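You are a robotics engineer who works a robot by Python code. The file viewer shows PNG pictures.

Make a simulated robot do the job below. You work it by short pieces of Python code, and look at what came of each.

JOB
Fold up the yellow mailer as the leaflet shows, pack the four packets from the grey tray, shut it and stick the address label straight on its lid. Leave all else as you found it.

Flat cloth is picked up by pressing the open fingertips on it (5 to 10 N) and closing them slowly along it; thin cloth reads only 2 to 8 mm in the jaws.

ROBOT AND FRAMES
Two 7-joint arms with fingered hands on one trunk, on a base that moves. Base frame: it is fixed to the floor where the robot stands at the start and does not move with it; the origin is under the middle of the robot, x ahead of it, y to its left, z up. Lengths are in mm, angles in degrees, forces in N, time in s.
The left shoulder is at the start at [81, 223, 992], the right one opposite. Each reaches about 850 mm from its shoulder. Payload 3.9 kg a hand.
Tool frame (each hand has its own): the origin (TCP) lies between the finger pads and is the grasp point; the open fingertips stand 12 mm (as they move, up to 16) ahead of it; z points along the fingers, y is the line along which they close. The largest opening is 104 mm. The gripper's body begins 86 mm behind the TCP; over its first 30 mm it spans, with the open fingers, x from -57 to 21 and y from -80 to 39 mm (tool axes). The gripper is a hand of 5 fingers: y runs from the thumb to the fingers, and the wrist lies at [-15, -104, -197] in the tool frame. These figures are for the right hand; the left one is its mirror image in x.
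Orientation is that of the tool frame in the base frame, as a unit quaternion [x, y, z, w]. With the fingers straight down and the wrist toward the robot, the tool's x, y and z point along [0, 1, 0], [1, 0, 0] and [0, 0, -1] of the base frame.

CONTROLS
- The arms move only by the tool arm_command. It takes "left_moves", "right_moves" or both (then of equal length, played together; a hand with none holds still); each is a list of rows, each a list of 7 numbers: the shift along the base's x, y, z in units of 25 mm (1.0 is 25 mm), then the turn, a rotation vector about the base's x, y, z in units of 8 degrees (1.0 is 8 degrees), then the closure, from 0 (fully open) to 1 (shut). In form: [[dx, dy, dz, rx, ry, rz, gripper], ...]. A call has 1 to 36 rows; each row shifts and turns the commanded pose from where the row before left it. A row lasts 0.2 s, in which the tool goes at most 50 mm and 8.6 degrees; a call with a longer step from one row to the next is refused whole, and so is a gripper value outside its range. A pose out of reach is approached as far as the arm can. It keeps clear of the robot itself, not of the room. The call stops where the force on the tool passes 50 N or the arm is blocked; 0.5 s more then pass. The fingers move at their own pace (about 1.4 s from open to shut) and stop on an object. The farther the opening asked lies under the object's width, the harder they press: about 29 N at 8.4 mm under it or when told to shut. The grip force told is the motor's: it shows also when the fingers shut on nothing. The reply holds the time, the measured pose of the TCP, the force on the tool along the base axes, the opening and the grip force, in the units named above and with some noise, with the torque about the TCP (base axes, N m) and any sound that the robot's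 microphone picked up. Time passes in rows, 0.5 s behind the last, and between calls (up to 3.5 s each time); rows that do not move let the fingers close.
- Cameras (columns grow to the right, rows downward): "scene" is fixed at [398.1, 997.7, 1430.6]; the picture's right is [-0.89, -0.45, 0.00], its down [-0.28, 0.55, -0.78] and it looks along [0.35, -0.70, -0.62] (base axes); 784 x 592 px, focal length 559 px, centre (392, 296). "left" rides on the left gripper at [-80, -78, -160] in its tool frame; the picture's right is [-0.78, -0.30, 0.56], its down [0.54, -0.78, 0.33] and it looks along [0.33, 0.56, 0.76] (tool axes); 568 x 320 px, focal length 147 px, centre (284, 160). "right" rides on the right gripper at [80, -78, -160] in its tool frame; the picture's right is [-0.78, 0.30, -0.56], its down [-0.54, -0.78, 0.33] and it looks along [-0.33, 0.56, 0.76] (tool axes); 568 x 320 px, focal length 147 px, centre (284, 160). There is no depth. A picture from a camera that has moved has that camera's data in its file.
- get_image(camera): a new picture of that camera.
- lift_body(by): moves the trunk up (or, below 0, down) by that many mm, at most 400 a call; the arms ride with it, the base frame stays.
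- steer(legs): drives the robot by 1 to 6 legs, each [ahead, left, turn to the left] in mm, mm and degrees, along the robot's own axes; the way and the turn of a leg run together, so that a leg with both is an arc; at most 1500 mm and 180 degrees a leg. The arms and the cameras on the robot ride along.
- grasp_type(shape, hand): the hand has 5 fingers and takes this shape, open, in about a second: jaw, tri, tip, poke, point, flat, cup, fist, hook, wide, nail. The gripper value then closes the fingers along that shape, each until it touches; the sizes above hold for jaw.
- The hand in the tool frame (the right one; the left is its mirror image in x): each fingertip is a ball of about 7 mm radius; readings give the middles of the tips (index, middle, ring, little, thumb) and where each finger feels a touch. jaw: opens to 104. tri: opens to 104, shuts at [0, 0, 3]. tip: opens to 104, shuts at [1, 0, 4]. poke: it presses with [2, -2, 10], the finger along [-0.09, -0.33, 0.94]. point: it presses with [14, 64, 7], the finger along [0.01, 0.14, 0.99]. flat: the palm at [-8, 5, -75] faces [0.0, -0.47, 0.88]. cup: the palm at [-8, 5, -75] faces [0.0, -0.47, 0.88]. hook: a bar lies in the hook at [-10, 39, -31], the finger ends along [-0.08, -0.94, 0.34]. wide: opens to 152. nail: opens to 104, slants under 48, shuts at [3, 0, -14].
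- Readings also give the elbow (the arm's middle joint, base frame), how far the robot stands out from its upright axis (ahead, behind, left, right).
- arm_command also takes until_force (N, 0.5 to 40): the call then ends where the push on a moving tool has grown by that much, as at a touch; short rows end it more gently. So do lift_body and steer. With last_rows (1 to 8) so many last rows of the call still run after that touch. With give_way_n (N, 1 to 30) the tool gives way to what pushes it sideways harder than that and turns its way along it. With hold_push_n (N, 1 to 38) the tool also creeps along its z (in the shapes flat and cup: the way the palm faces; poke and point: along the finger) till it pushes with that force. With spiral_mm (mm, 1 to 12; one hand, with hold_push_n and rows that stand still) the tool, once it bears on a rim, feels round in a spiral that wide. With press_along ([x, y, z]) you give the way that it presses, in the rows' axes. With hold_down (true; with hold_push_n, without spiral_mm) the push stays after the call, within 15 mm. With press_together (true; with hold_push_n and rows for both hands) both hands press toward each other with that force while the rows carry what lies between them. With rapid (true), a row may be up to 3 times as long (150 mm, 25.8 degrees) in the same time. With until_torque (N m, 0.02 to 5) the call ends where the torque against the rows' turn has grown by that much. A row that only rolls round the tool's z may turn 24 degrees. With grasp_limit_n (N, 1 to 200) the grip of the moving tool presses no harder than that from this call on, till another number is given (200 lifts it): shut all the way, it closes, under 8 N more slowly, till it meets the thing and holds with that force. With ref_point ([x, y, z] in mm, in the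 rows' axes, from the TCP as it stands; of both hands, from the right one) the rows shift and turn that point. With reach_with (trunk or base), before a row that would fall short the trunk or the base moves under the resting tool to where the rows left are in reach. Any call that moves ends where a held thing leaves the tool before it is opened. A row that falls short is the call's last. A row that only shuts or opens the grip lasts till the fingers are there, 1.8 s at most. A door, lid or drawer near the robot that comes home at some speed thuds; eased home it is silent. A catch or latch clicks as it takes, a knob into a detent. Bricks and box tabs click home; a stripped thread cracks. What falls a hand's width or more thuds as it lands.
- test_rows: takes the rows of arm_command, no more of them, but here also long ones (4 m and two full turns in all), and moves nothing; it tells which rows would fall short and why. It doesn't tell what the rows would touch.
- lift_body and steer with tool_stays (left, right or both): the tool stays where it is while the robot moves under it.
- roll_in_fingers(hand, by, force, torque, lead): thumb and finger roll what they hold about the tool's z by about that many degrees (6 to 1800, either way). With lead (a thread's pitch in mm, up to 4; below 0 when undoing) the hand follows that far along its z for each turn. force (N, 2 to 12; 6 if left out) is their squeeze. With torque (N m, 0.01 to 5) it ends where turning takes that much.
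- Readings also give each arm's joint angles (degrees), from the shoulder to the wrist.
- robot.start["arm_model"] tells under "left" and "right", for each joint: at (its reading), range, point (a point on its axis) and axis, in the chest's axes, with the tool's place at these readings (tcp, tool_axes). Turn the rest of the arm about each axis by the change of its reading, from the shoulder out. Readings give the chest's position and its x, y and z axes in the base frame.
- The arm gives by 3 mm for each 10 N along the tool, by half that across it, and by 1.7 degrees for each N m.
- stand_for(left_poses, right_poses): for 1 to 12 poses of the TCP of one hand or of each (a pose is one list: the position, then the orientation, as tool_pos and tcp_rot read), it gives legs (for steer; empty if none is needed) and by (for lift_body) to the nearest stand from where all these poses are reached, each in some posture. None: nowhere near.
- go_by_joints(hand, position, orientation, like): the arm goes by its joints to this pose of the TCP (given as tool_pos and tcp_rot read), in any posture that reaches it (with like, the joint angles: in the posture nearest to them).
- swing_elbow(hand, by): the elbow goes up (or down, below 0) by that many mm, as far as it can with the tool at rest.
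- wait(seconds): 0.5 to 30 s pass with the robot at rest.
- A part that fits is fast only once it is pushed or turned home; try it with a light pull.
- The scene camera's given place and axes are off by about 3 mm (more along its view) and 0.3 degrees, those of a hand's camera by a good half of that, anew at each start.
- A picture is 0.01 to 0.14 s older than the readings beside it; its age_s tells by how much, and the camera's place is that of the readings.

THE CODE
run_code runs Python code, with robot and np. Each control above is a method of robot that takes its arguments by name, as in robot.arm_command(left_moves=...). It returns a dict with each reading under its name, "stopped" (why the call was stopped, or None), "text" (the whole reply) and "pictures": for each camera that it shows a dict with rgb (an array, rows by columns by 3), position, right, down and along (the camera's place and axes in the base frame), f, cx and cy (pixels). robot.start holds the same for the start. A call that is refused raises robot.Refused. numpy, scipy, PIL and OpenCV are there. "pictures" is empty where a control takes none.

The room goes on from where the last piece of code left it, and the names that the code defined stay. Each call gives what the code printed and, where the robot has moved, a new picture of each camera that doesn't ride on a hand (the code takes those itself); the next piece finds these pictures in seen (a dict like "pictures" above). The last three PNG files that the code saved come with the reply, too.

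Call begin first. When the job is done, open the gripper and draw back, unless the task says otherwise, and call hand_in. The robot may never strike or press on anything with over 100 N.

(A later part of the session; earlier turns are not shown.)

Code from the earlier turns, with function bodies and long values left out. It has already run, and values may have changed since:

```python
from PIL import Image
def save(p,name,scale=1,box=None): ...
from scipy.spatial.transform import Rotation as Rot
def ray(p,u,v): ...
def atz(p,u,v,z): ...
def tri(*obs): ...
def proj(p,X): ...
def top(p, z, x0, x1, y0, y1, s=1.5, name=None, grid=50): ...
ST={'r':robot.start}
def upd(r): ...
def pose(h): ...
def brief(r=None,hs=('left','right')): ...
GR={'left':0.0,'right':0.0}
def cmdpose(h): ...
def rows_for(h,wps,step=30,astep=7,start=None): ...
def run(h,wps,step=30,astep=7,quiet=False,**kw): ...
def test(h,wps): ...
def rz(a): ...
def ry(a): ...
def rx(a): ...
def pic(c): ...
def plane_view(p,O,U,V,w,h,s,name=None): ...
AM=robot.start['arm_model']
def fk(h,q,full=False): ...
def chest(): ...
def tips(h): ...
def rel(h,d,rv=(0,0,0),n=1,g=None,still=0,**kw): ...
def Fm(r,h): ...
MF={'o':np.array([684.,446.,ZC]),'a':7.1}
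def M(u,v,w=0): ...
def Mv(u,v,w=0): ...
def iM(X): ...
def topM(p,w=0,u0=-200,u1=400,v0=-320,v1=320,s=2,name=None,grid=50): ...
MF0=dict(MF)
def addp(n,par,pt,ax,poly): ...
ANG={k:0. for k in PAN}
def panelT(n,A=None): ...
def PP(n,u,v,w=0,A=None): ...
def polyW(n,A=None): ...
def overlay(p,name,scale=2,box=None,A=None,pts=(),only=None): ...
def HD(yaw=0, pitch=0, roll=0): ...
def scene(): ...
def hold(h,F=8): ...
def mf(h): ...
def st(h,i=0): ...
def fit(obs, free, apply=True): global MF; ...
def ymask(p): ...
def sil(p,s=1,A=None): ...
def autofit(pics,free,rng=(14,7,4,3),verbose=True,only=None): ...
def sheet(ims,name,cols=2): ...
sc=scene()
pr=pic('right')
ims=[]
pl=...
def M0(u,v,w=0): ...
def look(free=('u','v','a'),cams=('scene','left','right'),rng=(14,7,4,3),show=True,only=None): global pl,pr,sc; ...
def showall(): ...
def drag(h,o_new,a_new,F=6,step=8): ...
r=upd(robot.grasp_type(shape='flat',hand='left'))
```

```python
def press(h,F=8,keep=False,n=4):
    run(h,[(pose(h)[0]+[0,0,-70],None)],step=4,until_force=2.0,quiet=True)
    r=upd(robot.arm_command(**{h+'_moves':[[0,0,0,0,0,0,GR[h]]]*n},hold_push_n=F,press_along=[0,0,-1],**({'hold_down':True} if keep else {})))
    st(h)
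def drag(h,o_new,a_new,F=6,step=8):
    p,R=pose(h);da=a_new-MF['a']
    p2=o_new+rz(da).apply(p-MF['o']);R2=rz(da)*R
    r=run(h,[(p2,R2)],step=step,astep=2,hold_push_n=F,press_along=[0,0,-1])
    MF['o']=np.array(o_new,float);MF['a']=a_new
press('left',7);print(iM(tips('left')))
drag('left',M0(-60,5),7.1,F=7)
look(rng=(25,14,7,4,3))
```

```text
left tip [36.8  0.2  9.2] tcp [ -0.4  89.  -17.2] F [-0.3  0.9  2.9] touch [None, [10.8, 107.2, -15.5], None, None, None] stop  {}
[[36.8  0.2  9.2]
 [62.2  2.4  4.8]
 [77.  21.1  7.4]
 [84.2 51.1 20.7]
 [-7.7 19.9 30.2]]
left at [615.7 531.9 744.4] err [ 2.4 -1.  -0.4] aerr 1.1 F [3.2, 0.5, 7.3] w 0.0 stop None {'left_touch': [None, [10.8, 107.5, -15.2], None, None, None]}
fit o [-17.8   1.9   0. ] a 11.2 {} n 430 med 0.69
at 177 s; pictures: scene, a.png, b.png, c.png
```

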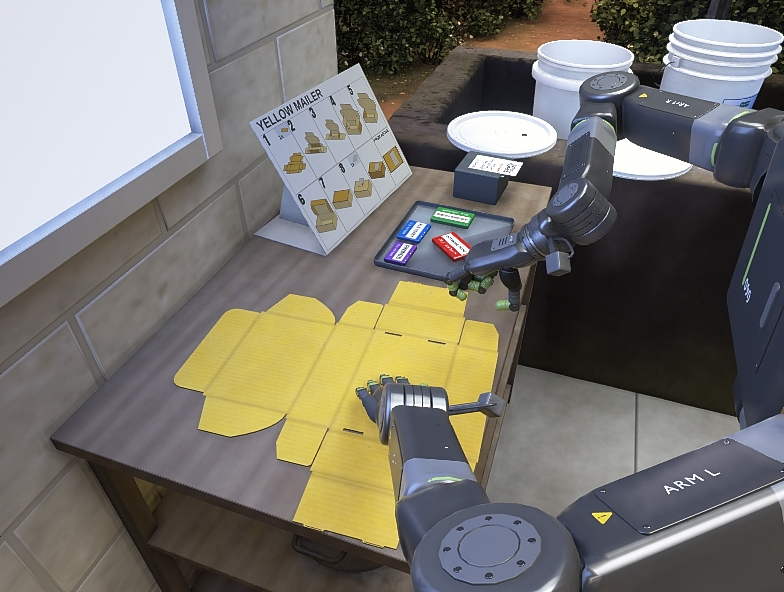

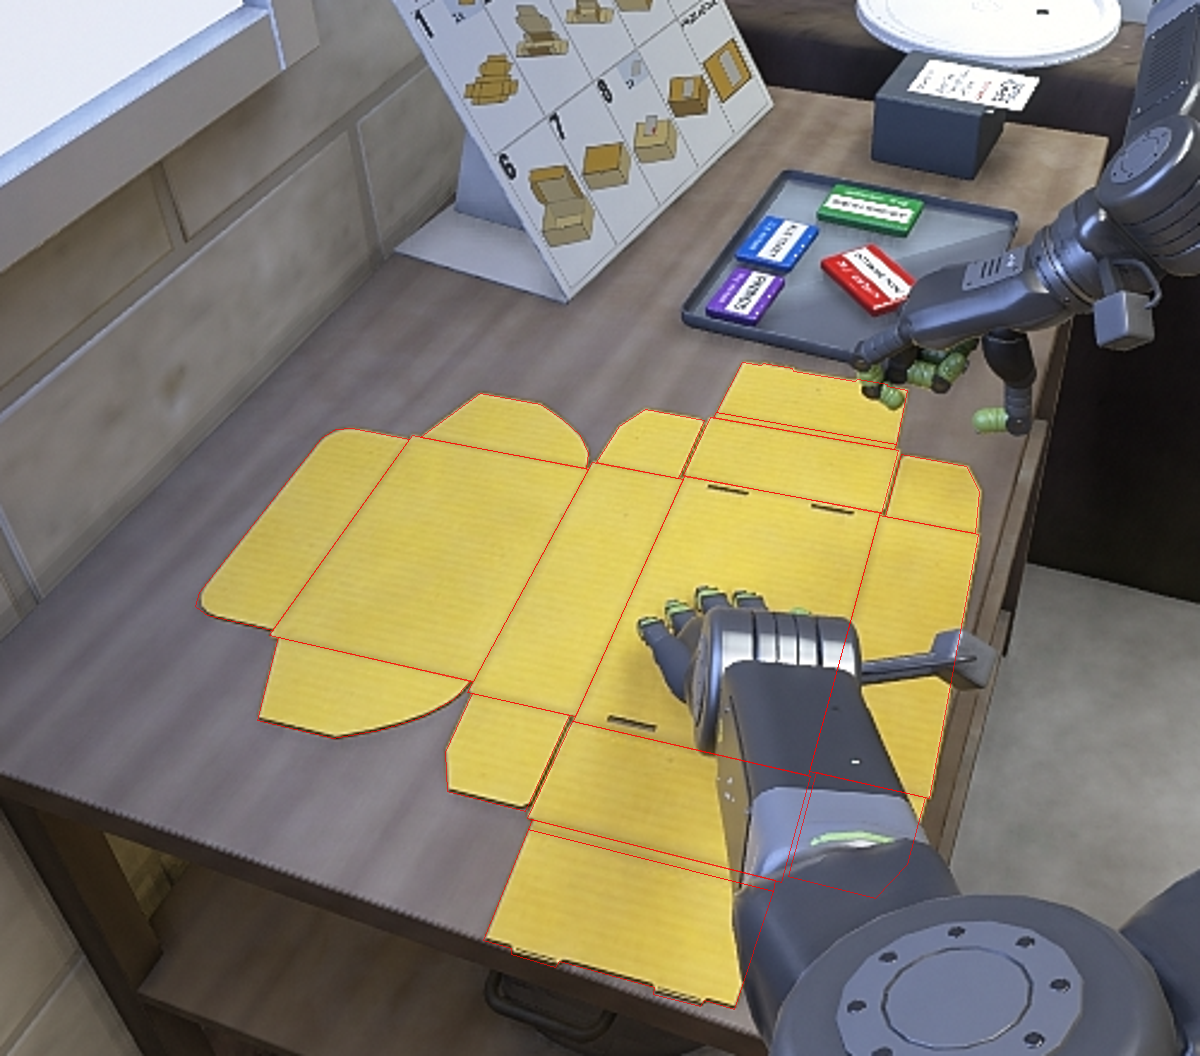

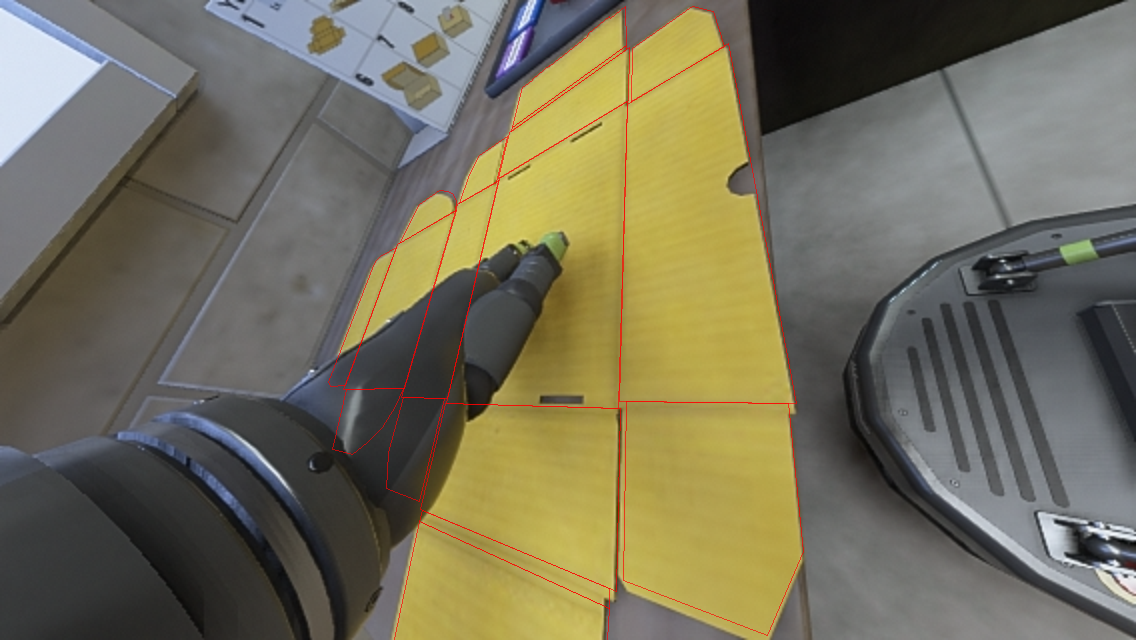

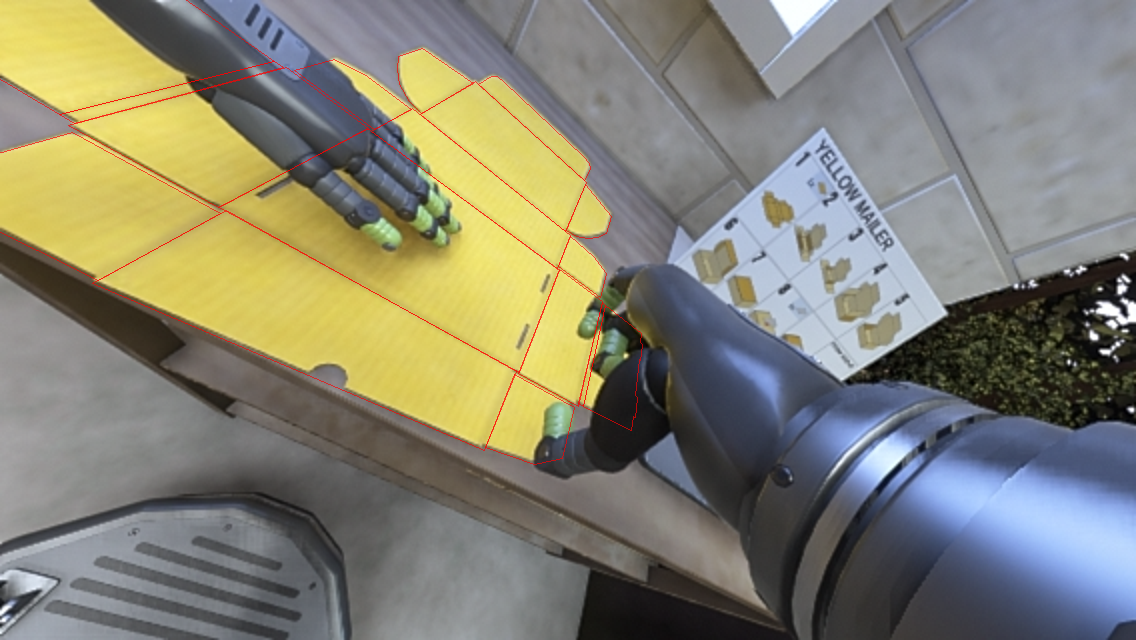

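```python
def tipsT(h): return np.array(ST['r'][h+'_fingertips'])
def at(pt_tool,X,R): return (np.array(X)-R.apply(pt_tool),R)
run('left',[(pose('left')[0]+[0,0,30],None)],quiet=True)
Rr=HD(-60,14,-3)
run('left',[at([10.7,104,-17.4],M(60,0,25),Rr)]);print(iM(tips('left')))
press('left',12,n=8);print(iM(tips('left')))
drag('left',M0(-60,5),7.1,F=12,step=5)
look(rng=(25,14,7,4,3),show=False);overlay(pr,'c.png')
```

```text
left at [654.  523.6 748.6] err [ 0.6 -0.1  3.1] aerr 0.2 F [-0.9, 0.3, -0.3] w 0.0 stop None {}
[[36.4 -2.6 34.7]
 [60.2 -1.9 30.4]
 [76.9 17.6 31.3]
 [83.4 49.8 37.9]
 [-9.2 21.  47.6]]
left tip [34.  -6.2  7.1] tcp [  1.5  74.1 -44.8] F [-1.2  1.   7.3] touch [[-11.8, 95.6, -20.5], [11.6, 107.1, -17.4], [33.1, 97.3, -21.4], None, None] stop  {}
[[ 34.   -6.2   7.1]
 [ 60.3  -6.    7.1]
 [ 74.9  13.6   6.9]
 [ 81.3  47.5   9.6]
 [-11.7  19.2  17.6]]
left at [622.4 519.2 717.5] err [5.4 0.9 0.3] aerr 0.9 F [3.2, 1.3, 11.7] w 0.0 stop None {'left_touch': [[-11.2, 95.0, -18.6], [8.6, 105.0, -17.4], [32.2, 98.1, -21.0], None, None]}
fit o [-34.2   4.7   0. ] a 10.6 {} n 429 med 0.91
at 185 s; pictures: scene, c.png
```

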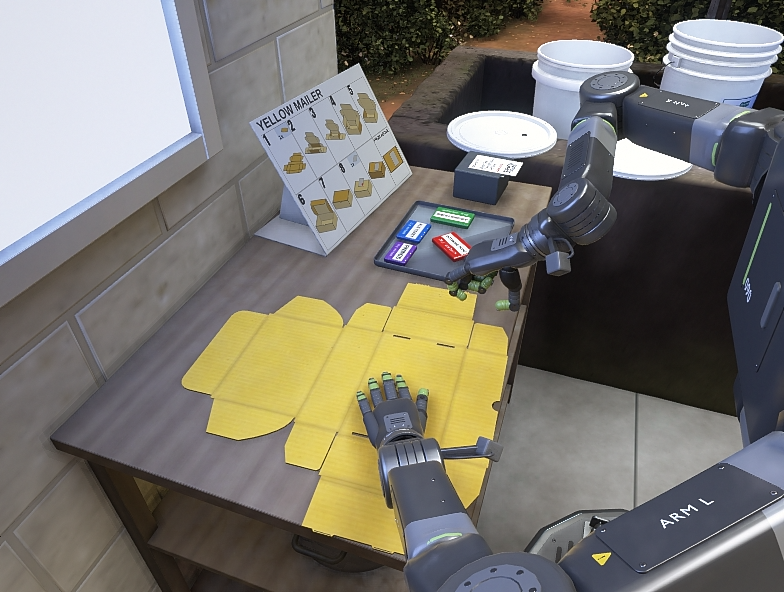

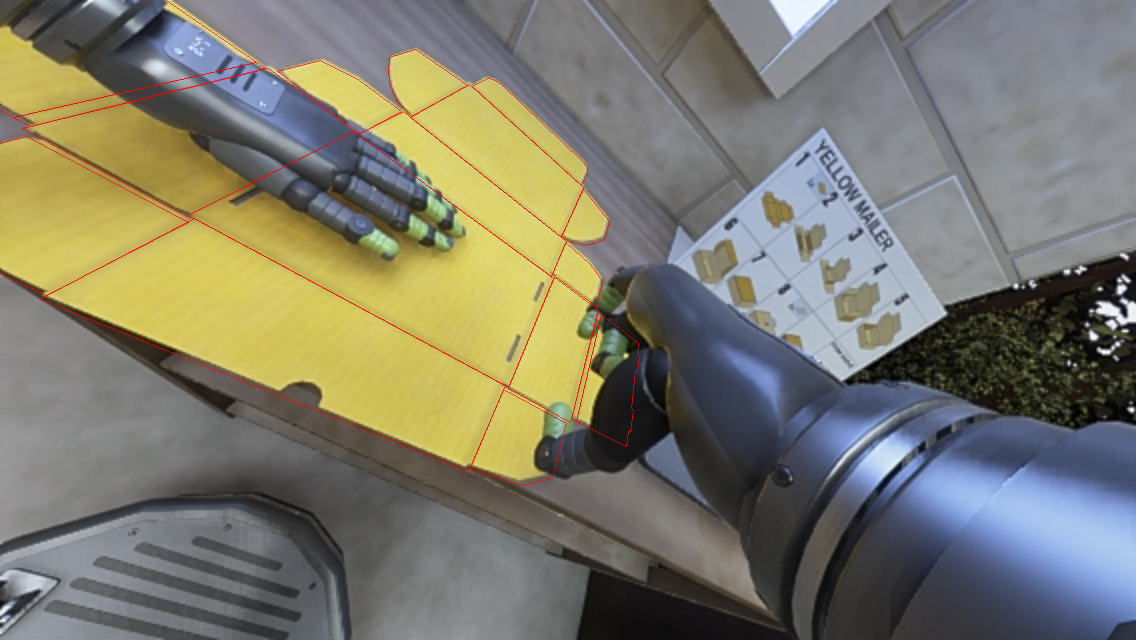

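```python
print(iM(tips('left')))
drag('left',M0(-70,5),7.1,F=12,step=8)
look(rng=(25,14,7,4,3),show=False);overlay(pr,'c.png');print(iM(tips('left')));st('left')
```

```text
[[ 15.7  -5.2   6. ]
 [ 38.   -5.7   6.4]
 [ 55.7  11.2   6.2]
 [ 64.6  45.4   9.4]
 [-29.5  21.6  18.2]]
left at [591.2 515.5 718.1] err [-0.1 -1.2  0.6] aerr 0.5 F [3.9, 1.0, 13.5] w 0.0 stop None {'left_touch': [[-11.8, 95.4, -18.8], [12.8, 106.8, -16.6], [33.2, 96.9, -20.2], None, None]}
fit o [-47.3   5.2   0. ] a 10.4 {} n 436 med 0.84
[[ -8.8  -7.1   7.9]
 [ 17.4  -9.    6.4]
 [ 33.5   9.8   5.5]
 [ 43.7  41.6  10.6]
 [-51.7  23.2  18.6]]
left tip [-8.8 -7.1  7.9] tcp [-32.8  76.2 -43.9] F [ 4.   0.3 13.5] touch [[-11.8, 95.4, -18.8], [12.8, 106.8, -16.6], [33.2, 96.9, -20.2], None, None] stop  {}
at 187 s; pictures: scene, c.png
```

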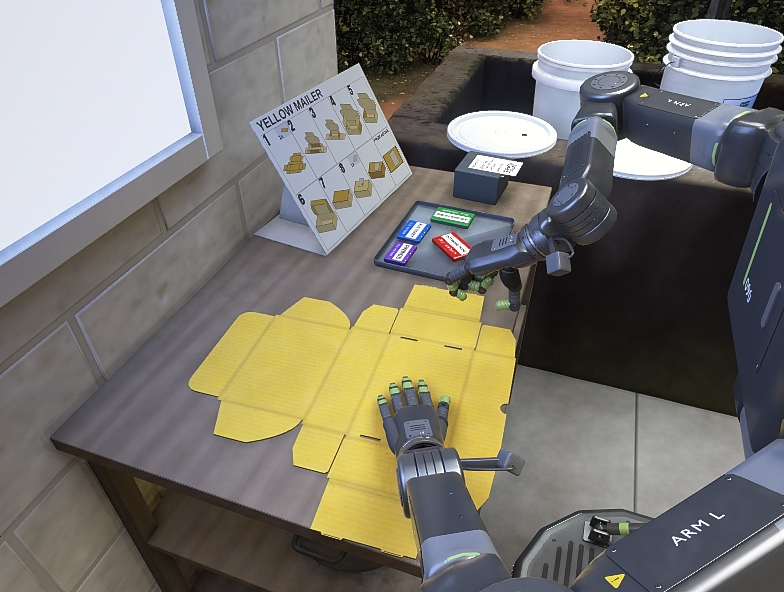

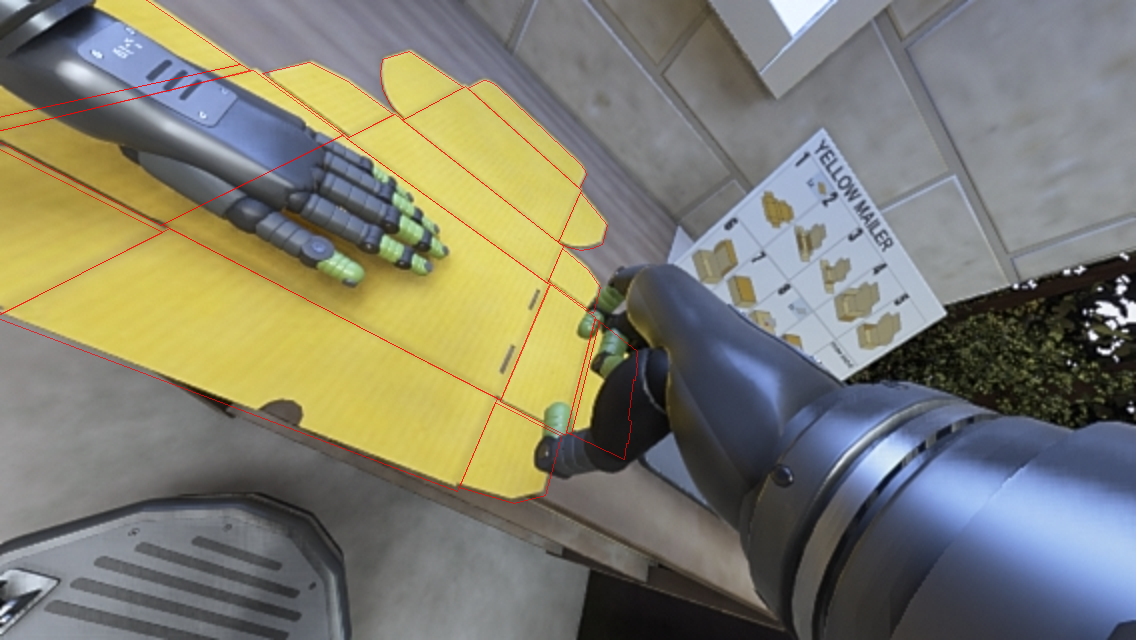

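```python
run('left',[(pose('left')[0]+[0,0,20],None)],quiet=True)
run('left',[at([10.7,104,-17.4],M(95,10,20),HD(-60,14,-3))],quiet=True)
press('left',12,n=8)
drag('left',M0(-47-60,5),10.4,F=12,step=8)
MF['o']=M0(-68,5)
look(rng=(25,14,7,4,3),show=False)
run('left',[(pose('left')[0]+[0,0,70],None)],quiet=True)
run('left',[(M(0,25,60),HD(-85))],quiet=True)
r=upd(robot.grasp_type(shape='tip',hand='left'));GR['left']=0
run('left',[(M(0,25,25),HD(-85))])
look()
```

```text
left tip [68.3  8.3  8.4] tcp [ 34.2  86.9 -42.9] F [-0.5  1.3  7.6] touch [[-10.8, 94.1, -20.4], [11.1, 106.6, -16.7], [33.0, 96.6, -20.6], None, None] stop  {}
left at [601.7 531.6 718.9] err [ 5.7  1.1 -0.2] aerr 0.9 F [4.7, 0.0, 13.4] w 0.0 stop None {'left_touch': [None, [10.6, 105.1, -16.3], [32.6, 96.9, -20.4], None, None]}
fit o [-68.3   7.6   0. ] a 11.0 {} n 427 med 0.84
left at [611.9 470.6 786.8] err [ 0.5 -0.2 -0.2] aerr 0.2 F [0.8, -0.1, -0.8] w 104.0 stop None {}
fit o [-73.1   8.6   0. ] a 11.2 {} n 363 med 0.68
at 199 s; pictures: scene, a.png, b.png, c.png
```

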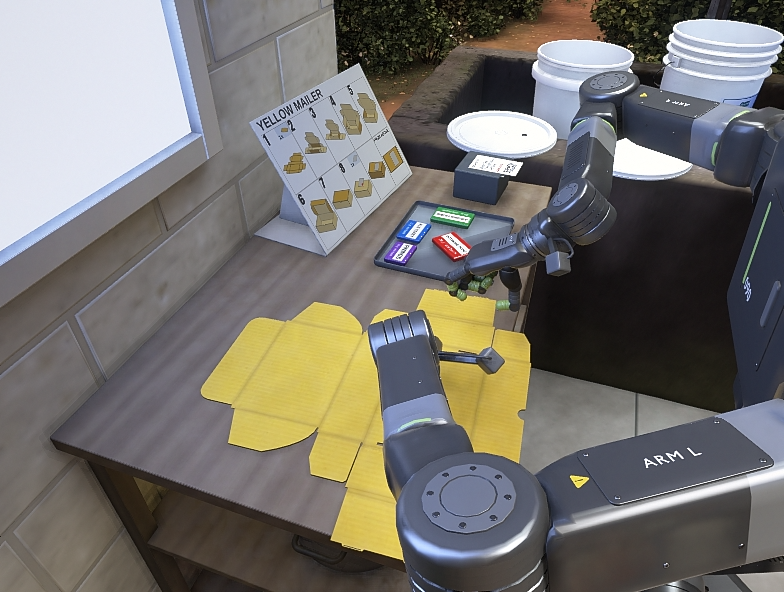

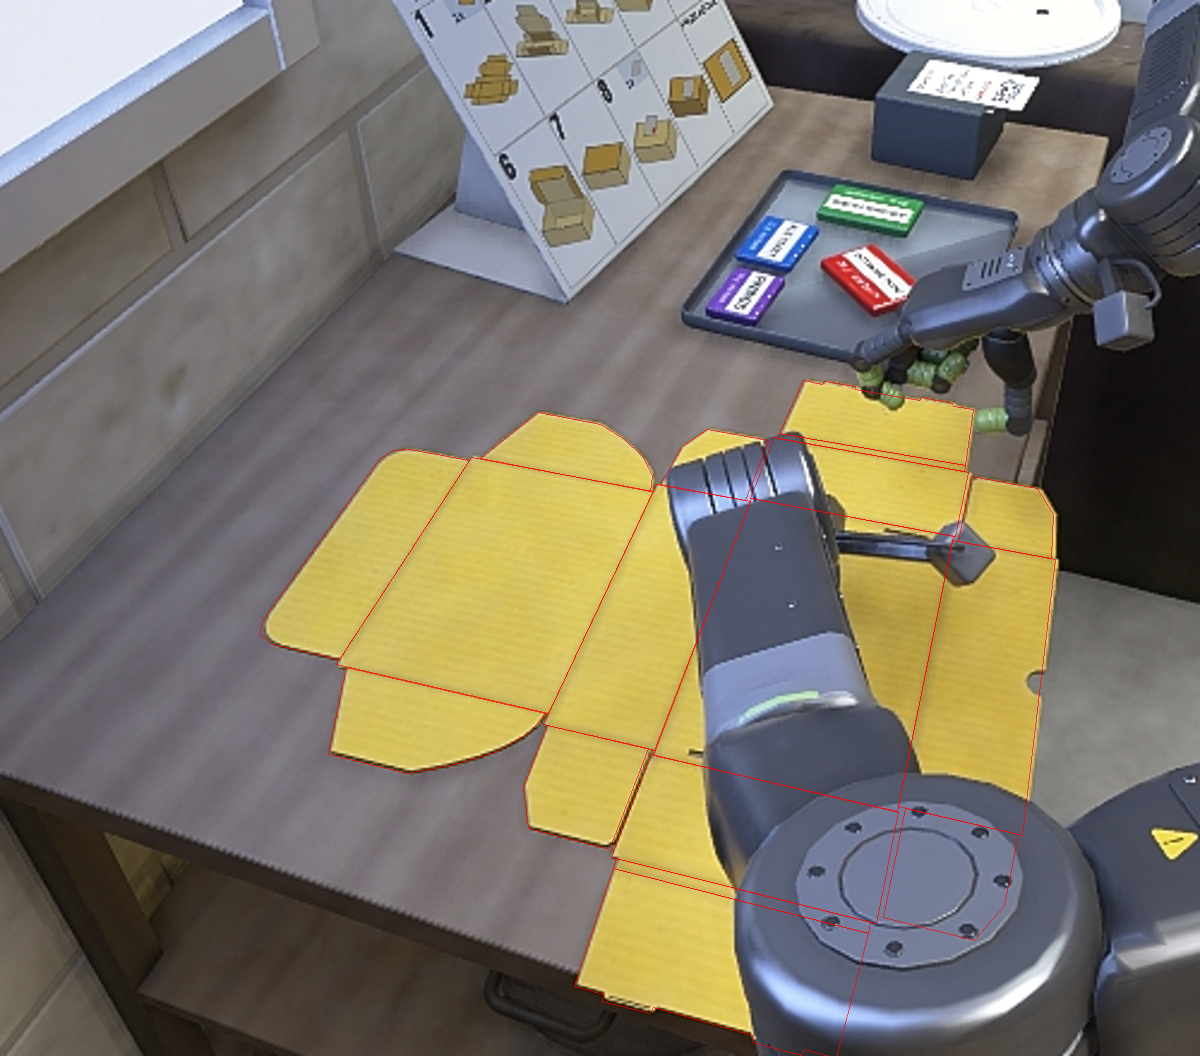

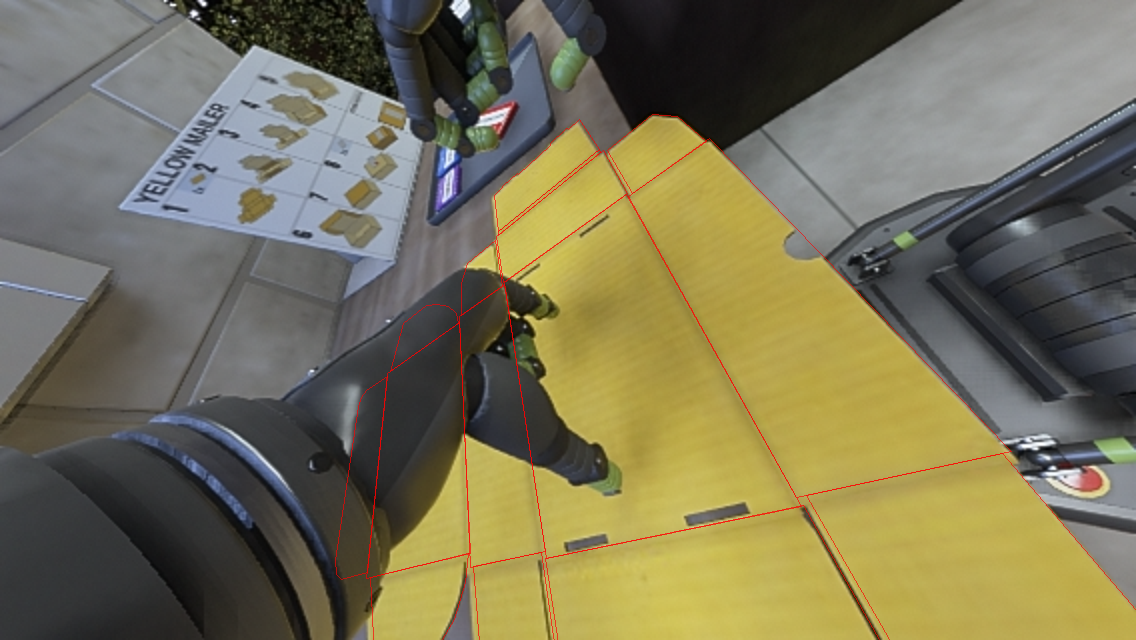

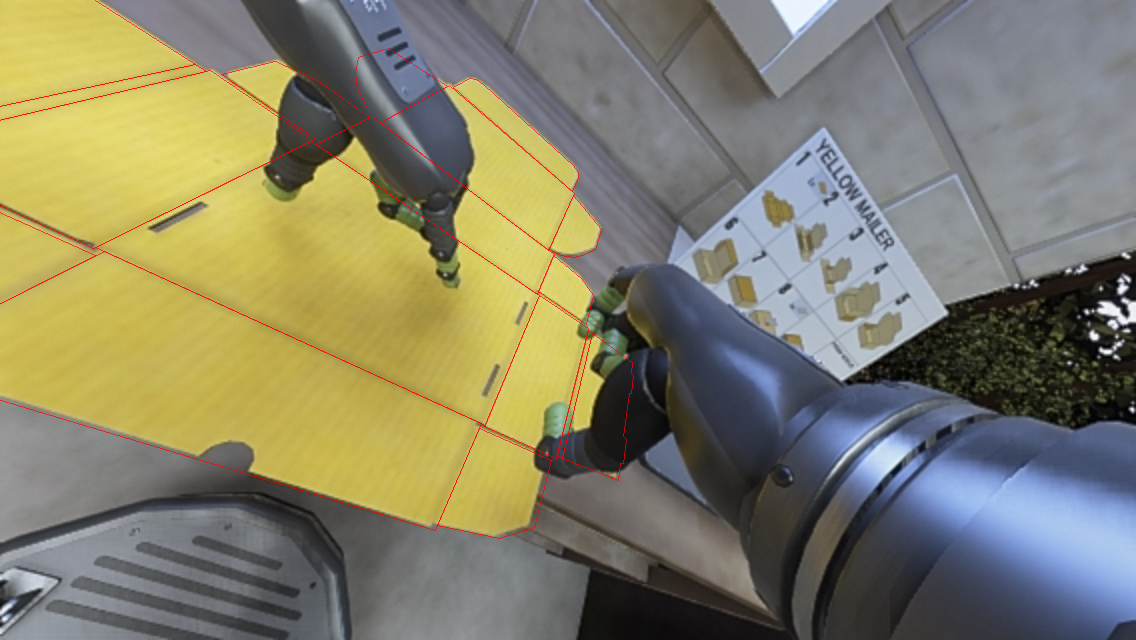

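```python
press('left',14,keep=True)
TH=np.array([1.3,-30.3,-14.1])
Rr=HD(5,35)
def arcF(th,r=54,v=-85,off=9):
    t=np.radians(th);return M(-74-r*np.cos(t)-off*np.sin(t),v,r*np.sin(t)-off*np.cos(t))
wp=[at(TH,M(-175,-100,70),Rr),at(TH,M(-175,-85,-15),Rr),at(TH,M(-128,-85,-15),Rr)]
print(test('right',wp+[at(TH,arcF(a),Rr) for a in (30,60,90,120)]))
run('right',wp[:2],step=20);st('right',4)
run('right',wp[2:],step=10);st('right',4)
for a in (5,15,30,45,60):
    run('right',[at(TH,arcF(a),Rr)],step=5,quiet=True);r=upd(robot.wait(seconds=0.5));print(a,end=' ');st('right',4)
ANG['F']=60
look(('u','v','a','F'))
```

```text
left tip [ 12.7 -34.2   7.8] tcp [ 7.8 23.   8.5] F [-1.1  1.1 10.9] touch [[-2.6, 62.7, 7.2], None, None, None, [0.3, -61.9, 6.0]] stop  {}
right hand would fall short: row 1, 2, 3, 4, 5, 6, 7 (row 1: joint 4, 5 at its end (1 is at the shoulder); short by 66.0 mm and 20.0 degrees; another posture of the arm reaches the last pose; with reach_with the robot looks for a place from which the rows are in reach)
right fingertips at the last pose, as now bent (base frame): [[622.0, 366.0, 849.0], [580.0, 343.0, 856.0], [578.0, 326.0, 861.0], [576.0, 314.0, 867.0], [574.0, 352.0, 814.0]]
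right at [555.7 315.3 845.3] err [ 67.5 -21.8  92.5] aerr 20.9 F [-0.4, -0.5, -0.2] w 46.0 stop None {'left_touch': [[0.2, 52.9, 8.9], None, None, None, [0.0, -60.5, 6.4]]}
right tip [-113.7 -117.5   88.6] tcp [ -80.1 -117.9   83.3] F [-0.5 -0.4 -0.2] touch None stop  {}
right at [552.7 319.8 836.3] err [ 18.4 -26.4  83.5] aerr 18.3 F [0.1, -0.4, -0.9] w 46.0 stop None {'left_touch': [[0.1, 56.4, 8.8], None, None, None, [-0.5, -57.5, 8.2]]}
right tip [-116.  -112.6   78. ] tcp [ -82.2 -112.9   74.3] F [ 0.  -0.4 -0.9] touch None stop  {}
5 right tip [-115.8 -107.8   72.1] tcp [ -81.9 -108.1   68.7] F [-0.2 -0.   0.1] touch None stop  {}
15 right tip [-117.7 -103.    69. ] tcp [ -83.9 -103.4   66.3] F [-0.1  0.2 -0.3] touch None stop  {}
30 right tip [-118.3 -101.7   68. ] tcp [ -84.4 -102.1   65.5] F [ 0.2  0.5 -0.3] touch None stop  {}
45 right tip [-117.7 -101.    67.2] tcp [ -83.7 -101.3   65.1] F [-0.1 -0.  -0.2] touch None stop  {}
60 right tip [-117.   -96.9   67.3] tcp [-83.1 -97.5  65.3] F [-0.3  0.2  0.2] touch None stop  {}
fit o [-72.8   8.3   0. ] a 11.2 {'F': 54.9} n 272 med 0.61
at 216 s; pictures: scene, a.png, b.png, c.png
```

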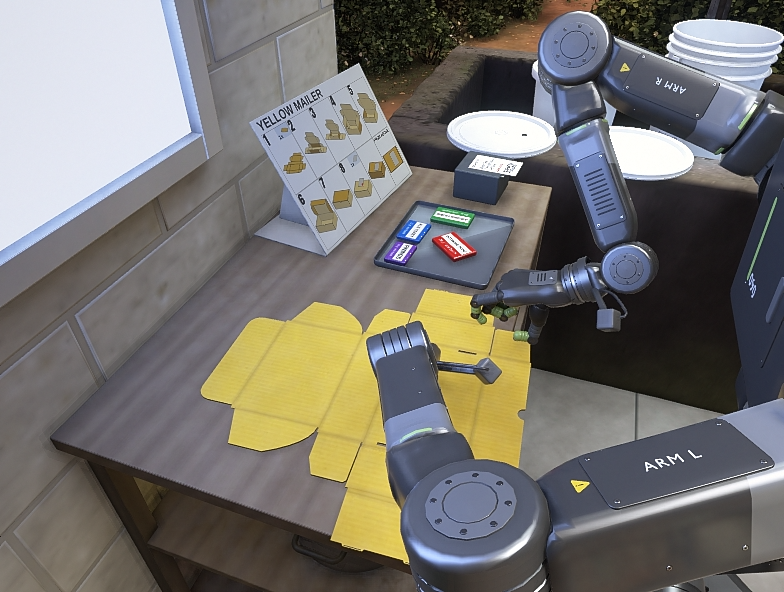

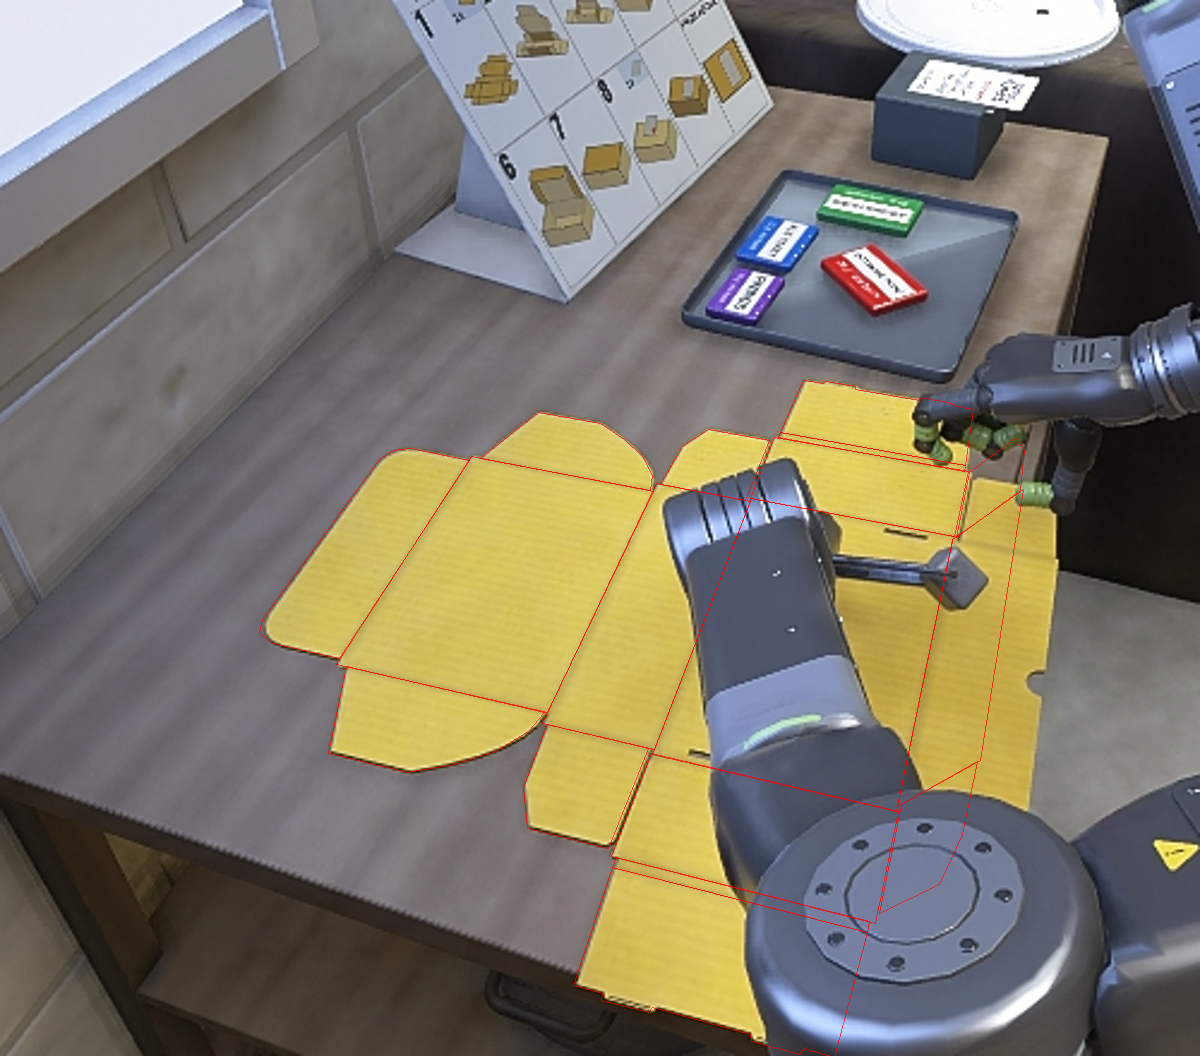

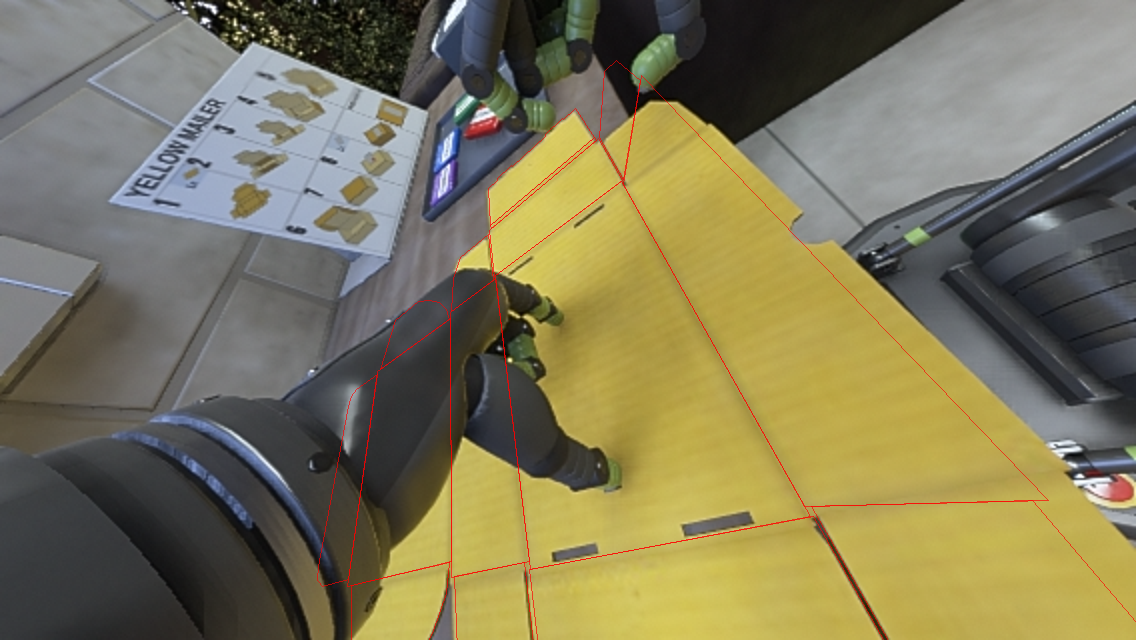

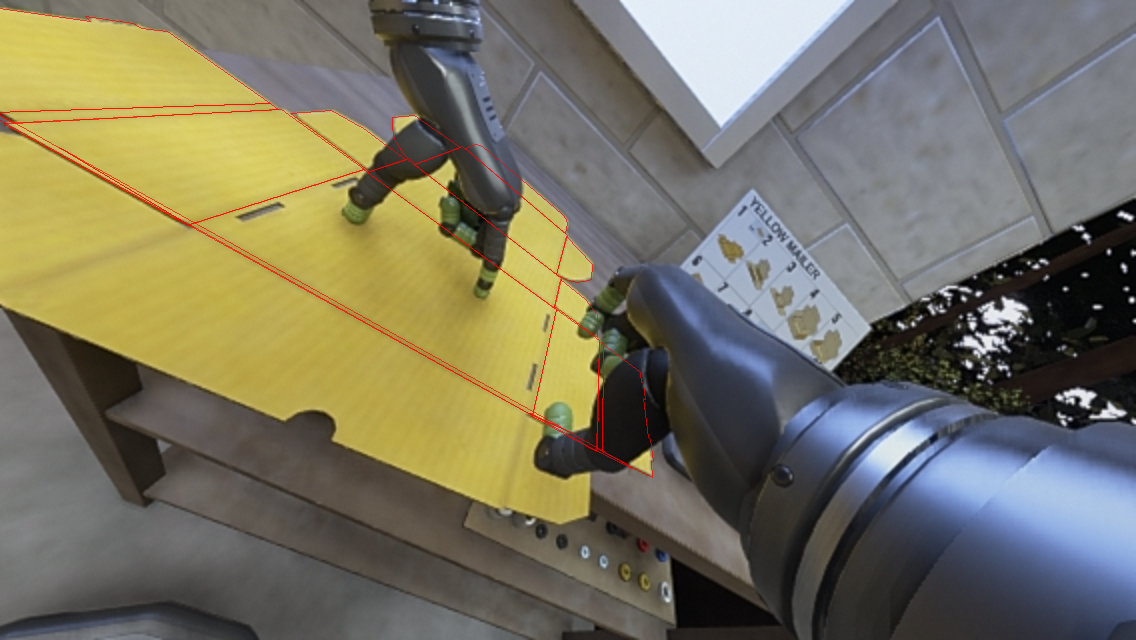

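```python
ANG['F']=0
def _rod(a,t):
    K=np.array([[0,-a[2],a[1]],[a[2],0,-a[0]],[-a[1],a[0],0]]);return np.eye(3)+np.sin(t)*K+(1-np.cos(t))*K@K
AMx={h:dict(ax=[np.array(a)/np.linalg.norm(a) for a in AM[h]['axis']],pt=np.array(AM[h]['point']),at=np.array(AM[h]['at']),lo=np.array(AM[h]['range'])[:,0],hi=np.array(AM[h]['range'])[:,1],tcp=np.array(AM[h]['tcp']),T=Rot.from_matrix(np.array(AM[h]['tool_axes']).T).as_matrix()) for h in AM}
def fk(h,q,full=False):
    m=AMx[h];R=np.eye(3);t=np.zeros(3);pts=[];axs=[]
    for i in range(7):
        a=m['ax'][i];p=m['pt'][i];pts.append(R@p+t);axs.append(R@a)
        Ri=_rod(a,np.radians(q[i]-m['at'][i]));t=t+R@(p-Ri@p);R=R@Ri
    P=R@m['tcp']+t;Rt=R@m['T']
    return (P,Rt,np.array(pts),np.array(axs)) if full else (P,Rt)
def ik(h,P,Rm,q0,it=40,null=0.0):
    m=AMx[h];q=np.array(q0,float);mid=(m['lo']+m['hi'])/2;half=(m['hi']-m['lo'])/2
    for k in range(it):
        p,R,pts,axs=fk(h,q,True)
        e=np.r_[(P-p)/200,Rot.from_matrix(Rm@R.T).as_rotvec()]
        if np.linalg.norm(e)<1e-3 and (null==0 or k>12): break
        J=np.vstack([np.cross(axs,p-pts).T/200,axs.T])
        act=np.ones(7)
        for _ in range(2):
            Ja=J*act;Ji=Ja.T@np.linalg.inv(Ja@Ja.T+1e-3*np.eye(6));dq=Ji@e
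            if null and k<it-8: dq+=(np.eye(7)-Ji@Ja)@(-null*((q-mid)/half)**5*act)
            bad=((q>=m['hi']-1e-6)&(dq>0))|((q<=m['lo']+1e-6)&(dq<0))
            if not bad.any(): break
            act[bad]=0
        dq=np.degrees(dq);dq*=min(1,20/max(1e-9,abs(dq).max()));q=np.clip(q+dq,m['lo'],m['hi'])
    p,R=fk(h,q);err=np.linalg.norm(P-p)+200*Rot.from_matrix(Rm@R.T).magnitude()
    return q,err,min((q-m['lo']).min(),(m['hi']-q).min())
def chest_at(u,v,lift,a=7.0):
    x=np.interp(lift,[-125,0,100,200,266],[135,47,0,-20,-22]);z=np.interp(lift,[-125,0,100,200,266],[850,1001.7,1111.6,1211.6,1277]);pit=np.interp(lift,[-125,0,100,200,266],[29,14.5,5.7,1,0])
    o=M0(u,v);c=np.array([o[0],o[1],0])+rz(a).apply([x,0,z]);return c,(rz(a)*ry(pit)).as_matrix()
def sols(h,P,R,ch=None,n=14,seed=0):
    c,C=ch or chest();Pc=C.T@(P-c);Rc=C.T@R.as_matrix();rg=np.random.default_rng(seed);m=AMx[h];out=[]
    for i in range(n):
        q0=ST['r'][h+'_joint angles'] if i==0 else rg.uniform(m['lo']*.8,m['hi']*.8)
        q,err,mg=ik(h,Pc,Rc,q0,null=0.4)
        if err<3 and not any(abs(q-o[1]).max()<25 for o in out):
            pts=fk(h,q,True)[2];out.append((mg,q,c+C@pts[3]))
    return sorted(out,key=lambda o:-o[0])
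def follow(h,wps,q0,ch=None,null=0.15):
    c,C=ch or chest();q=np.array(q0,float);mg=999;er=0
    for w in wps:
        q,err,m_=ik(h,C.T@(w[0]-c),C.T@w[1].as_matrix(),q,null=null);mg=min(mg,m_);er=max(er,err)
    return round(float(mg),1),round(float(er),1),q
def i0(X): return rz(-MF0['a']).apply(np.asarray(X,float)-MF0['o'])
print('robot at',i0([*ST['r']['robot x, y, heading'][:2],0]))
for back in(-525,-600,-680):
  for lift in(0,100,200):
    for yaw,pit in((5,35),(25,25)):
        s=sols('right',*at(TH,M(-175,-85,-15),HD(yaw,pit)),ch=chest_at(back,0,lift),n=8)
        print(back,lift,yaw,[(round(a),b.round().astype(int).tolist(),int(c[2])) for a,b,c in s[:2]])
```

```text
robot at [-524.2    0.1 -762. ]
-525 0 5 []
-525 0 25 []
-525 100 5 [(10, [-41, -13, -15, 134, 4, -19, -26], 875), (0, [-43, -23, -10, 134, -153, 22, 126], 894)]
-525 100 25 [(6, [-29, -4, -11, 138, 20, -48, -33], 827), (6, [-30, -15, -5, 138, -154, 53, 133], 840)]
-525 200 5 [(13, [-37, -10, -10, 113, 21, -5, -36], 944), (9, [-38, -14, -7, 113, 52, -9, -71], 950)]
-525 200 25 [(20, [-30, -3, -7, 117, 34, -33, -48], 920), (13, [-31, -10, -3, 117, -142, 37, 123], 925)]
-600 0 5 []
-600 0 25 []
-600 100 5 [(16, [2, 32, -49, 128, 137, 56, -117], 820), (11, [-24, -12, -13, 128, -4, -29, -13], 820)]
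-600 100 25 [(15, [-13, -2, -10, 129, 19, -54, -26], 790), (6, [-14, -13, -3, 129, -158, 58, 140], 800)]
-600 200 5 [(38, [-11, 20, -38, 106, 123, 33, -108], 902), (11, [-24, -12, -7, 106, 12, -12, -27], 911)]
-600 200 25 [(20, [-16, -3, -7, 109, 31, -37, -42], 892), (13, [-17, -10, -2, 109, -146, 41, 129], 897)]
-680 0 5 [(4, [6, -1, -23, 140, -16, -61, 8], 665)]
-680 0 25 [(7, [17, 3, -14, 137, 16, -78, -7], 666), (6, [-58, 141, 42, 137, -4, -59, 115], 1057)]
-680 100 5 [(13, [-8, -10, -11, 118, -7, -34, -6], 789)]
-680 100 25 [(27, [52, 47, -85, 117, -8, -44, 74], 945), (23, [2, 0, -10, 117, 21, -55, -22], 779)]
-680 200 5 [(48, [13, 28, -56, 96, -48, -43, 84], 921), (32, [4, 21, -43, 96, 132, 35, -107], 901)]
-680 200 25 [(48, [46, 39, -94, 96, -28, -35, 95], 1023), (12, [-3, -11, 2, 96, -148, 43, 129], 888)]
at 216 s; pictures: none, as the robot has not moved
```

```python
run('right',[(M(-60,-230,200),HD(20,5))])
run('left',[(M(0,60,120),HD(-70))])
r=upd(robot.steer(legs=[[-130,0,0.5]]))
r=upd(robot.lift_body(by=100));brief();print('robot at',i0([*ST['r']['robot x, y, heading'][:2],0]))
Pg,Rg=M(-170,-220,220),HD(20,15)
s=sols('right',Pg,Rg);print([(round(a),b.round().astype(int).tolist(),int(c[2])) for a,b,c in s])
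Rr=HD(15,32)
wp=[at(TH,M(-175,-100,70),Rr),at(TH,M(-175,-85,-15),Rr),at(TH,M(-128,-85,-15),Rr)]+[at(TH,arcF(a),Rr) for a in (30,60,90,120)]
for x in s: print(follow('right',wp,x[1]))
```

```text
right at [551.6 328.5 834.3] err [ -45.6  119.4 -127.7] aerr 23.2 F [0.2, -0.3, -0.3] w 46.0 stop None {'left_touch': [[-3.4, 57.8, 9.0], None, None, None, [-1.6, -63.3, 8.2]]}
left at [598.8 506.6 876.1] err [-1.2  1.4 -5.9] aerr 0.7 F [0.1, -0.1, 0.3] w 97.3 stop None {}
left pos [470.2, 494.8, 975.8] q [0.962, 0.273, -0.007, -0.003] F [-0.6, 0.3, 1.1] w 97.3 j [68.4, 41.6, -69.3, 106.9, 78.9, -63.5, -4.6]
right pos [425.1, 318.5, 933.9] q [0.612, 0.773, 0.121, 0.11] F [0.7, 0.0, 0.2] w 46.0 j [112.0, 14.0, -146.5, 138.7, -163.7, 82.6, -36.5]
t 225.0 stopped None base [36.1, 365.2, 6.9] {}
robot at [-653.9   -1.1 -762. ]
[(13, [85, 75, -100, 131, -143, 40, -125], 1204), (13, [30, 68, -38, 131, -136, 53, -144], 1111), (13, [22, 63, -27, 131, 45, -57, 30], 1078), (13, [11, 32, 0, 131, 42, -81, 3], 948), (13, [-42, 130, 12, 131, -3, -28, 118], 1363), (8, [14, 9, 12, 131, -147, 96, 164], 908), (8, [-55, 113, 34, 131, -156, 32, -101], 1282), (0, [125, -23, 147, 131, -44, -75, -143], 1378)]
(0.0, 93.3, array([   9.8,    1.8,  -12.7,   89.2, -164. ,   32. , -172. ]))
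(0.0, 93.3, array([   9.8,    1.8,  -12.7,   89.2, -164. ,   32. , -172. ]))
(29.3, 0.0, array([ 23.2,  21.8, -43.7,  89.1,  -9.5, -30.1,  43.9]))
(29.3, 0.0, array([ 15.5,  11.4, -27.5,  89.1,   1.8, -29.1,  16. ]))
(0.0, 236.9, array([-66. , 147. ,  28.6, 111.8, -11.3, -31.7, 135.7]))
(4.0, 0.1, array([  10.1,  -18.4,    6.7,   89. , -157.8,   36.9,  135.1]))
(0.0, 334.7, array([ -66. ,  147. ,   34. ,  104.8, -164. ,   19.9,  -64.9]))
(0.0, 108.5, array([  83. ,  -23. ,  147. ,   77.4,  -12.3,  -72.4, -142.5]))
at 225 s; pictures: scene
```

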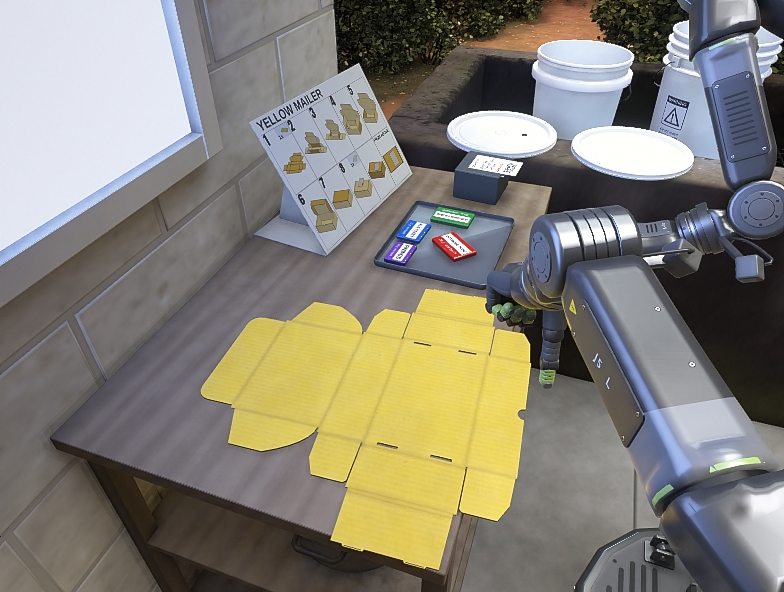

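```python
def gj(h,P,R,like=None):
    kw={'like':[float(x) for x in like]} if like is not None else {}
    r=upd(robot.go_by_joints(hand=h,position=[float(x) for x in P],orientation=[float(x) for x in R.as_quat()],**kw));brief(hs=[h]);print('elbow',r[h+'_elbow'])
gj('right',M(-150,-260,220),HD(20,10),[35,55,-45,125,45,-60,40])
print(test('right',wp))
```

```text
right pos [514.7, 161.0, 981.5] q [0.489, 0.868, 0.075, 0.042] F [0.4, 0.2, 0.1] w 46.0 j [36.8, 69.8, -40.3, 122.3, 56.7, -52.8, 25.1]
t 232.9 stopped None base [36.1, 365.2, 6.9] {}
elbow [199.9, -143.6, 1130.1]
every row is in reach
right fingertips at the last pose, as now bent (base frame): [[621.0, 376.0, 846.0], [583.0, 346.0, 856.0], [584.0, 329.0, 861.0], [585.0, 317.0, 866.0], [574.0, 353.0, 813.0]]
at 233 s; pictures: scene
```

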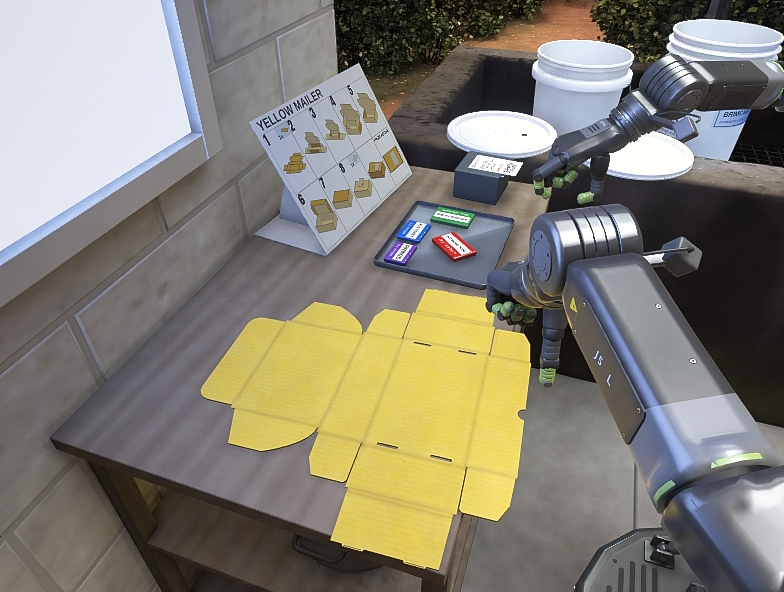

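```python
class Abort(Exception):pass
def go(h,wps,step=25,astep=7,quiet=True,tol=8,**kw):
    t=test(h,wps)
    if not t.startswith('every row'): raise Abort(t)
    r=run(h,wps,step=step,astep=astep,quiet=quiet,**kw)
    if r['stopped'] and 'until_force' not in kw: raise Abort(r['stopped'])
    if wps[-1][0] is not None and 'until_force' not in kw and 'hold_push_n' not in kw and np.linalg.norm(pose(h)[0]-wps[-1][0])>tol+6: raise Abort('off by %s'%(pose(h)[0]-wps[-1][0]))
    return r
go('left',[(M(0,25,100),HD(-85)),(M(0,25,25),HD(-85))])
press('left',14,keep=True)
Rr=HD(12,32)
wp=[at(TH,M(-175,-100,70),Rr),at(TH,M(-175,-85,-15),Rr),at(TH,M(-128,-85,-15),Rr)]
go('right',wp[:2],step=25);st('right',4)
go('right',wp[2:],step=10);st('right',4)
for a in (5,15,30,45,60):
    go('right',[at(TH,arcF(a),Rr)],step=5);r=upd(robot.wait(seconds=0.5));print(a,end=' ');st('right',4)
ANG['F']=60
look(('u','v','a','F'))
```

```text
left tip [  6.9 -34.6   5.8] tcp [ 2.2 25.   8.5] F [-1.1  1.8  9.8] touch [[-0.5, 60.0, 7.5], None, None, None, [-3.3, -65.0, 6.7]] stop  {}
right tip [-176.8  -84.8  -13.6] tcp [-143.8  -78.9   -8.4] F [-0.5  0.1  0.6] touch None stop  {}
right tip [-128.3  -84.8  -14.6] tcp [-95.2 -79.8 -10.4] F [-0.9  0.6  0. ] touch [None, None, None, None, [-4.5, -42.3, -35.4]] stop  {}
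5 right tip [-127.8  -85.    -4.7] tcp [-94.5 -79.   -0.1] F [-2.1  0.5 -1.5] touch [None, None, None, None, [-5.3, -40.9, -33.4]] stop  {}
15 right tip [-128.3  -84.6    1.1] tcp [-94.7 -78.2   6.1] F [-1.9  1.8 -3.3] touch [None, None, None, None, [0.8, -26.6, -19.0]] stop  {}
30 right tip [-126.3  -86.8   18.1] tcp [-92.5 -80.5  22.9] F [ 0.3  1.7 -6.3] touch [None, None, None, None, [-0.8, -26.6, -16.8]] stop  {}
45 right tip [-121.   -86.5   33.8] tcp [-87.7 -79.8  37.5] F [-1.1  1.  -6.3] touch [None, None, None, None, [0.2, -26.0, -16.5]] stop  {}
60 right tip [-109.6  -87.3   39.2] tcp [-75.6 -80.   44.1] F [-2.  -1.2 -5.6] touch [None, None, None, None, [-0.1, -26.0, -15.0]] stop  {}
fit o [-70.5   8.5   0. ] a 12.2 {'F': 52.5} n 359 med 0.84
at 261 s; pictures: scene, a.png, b.png, c.png
```

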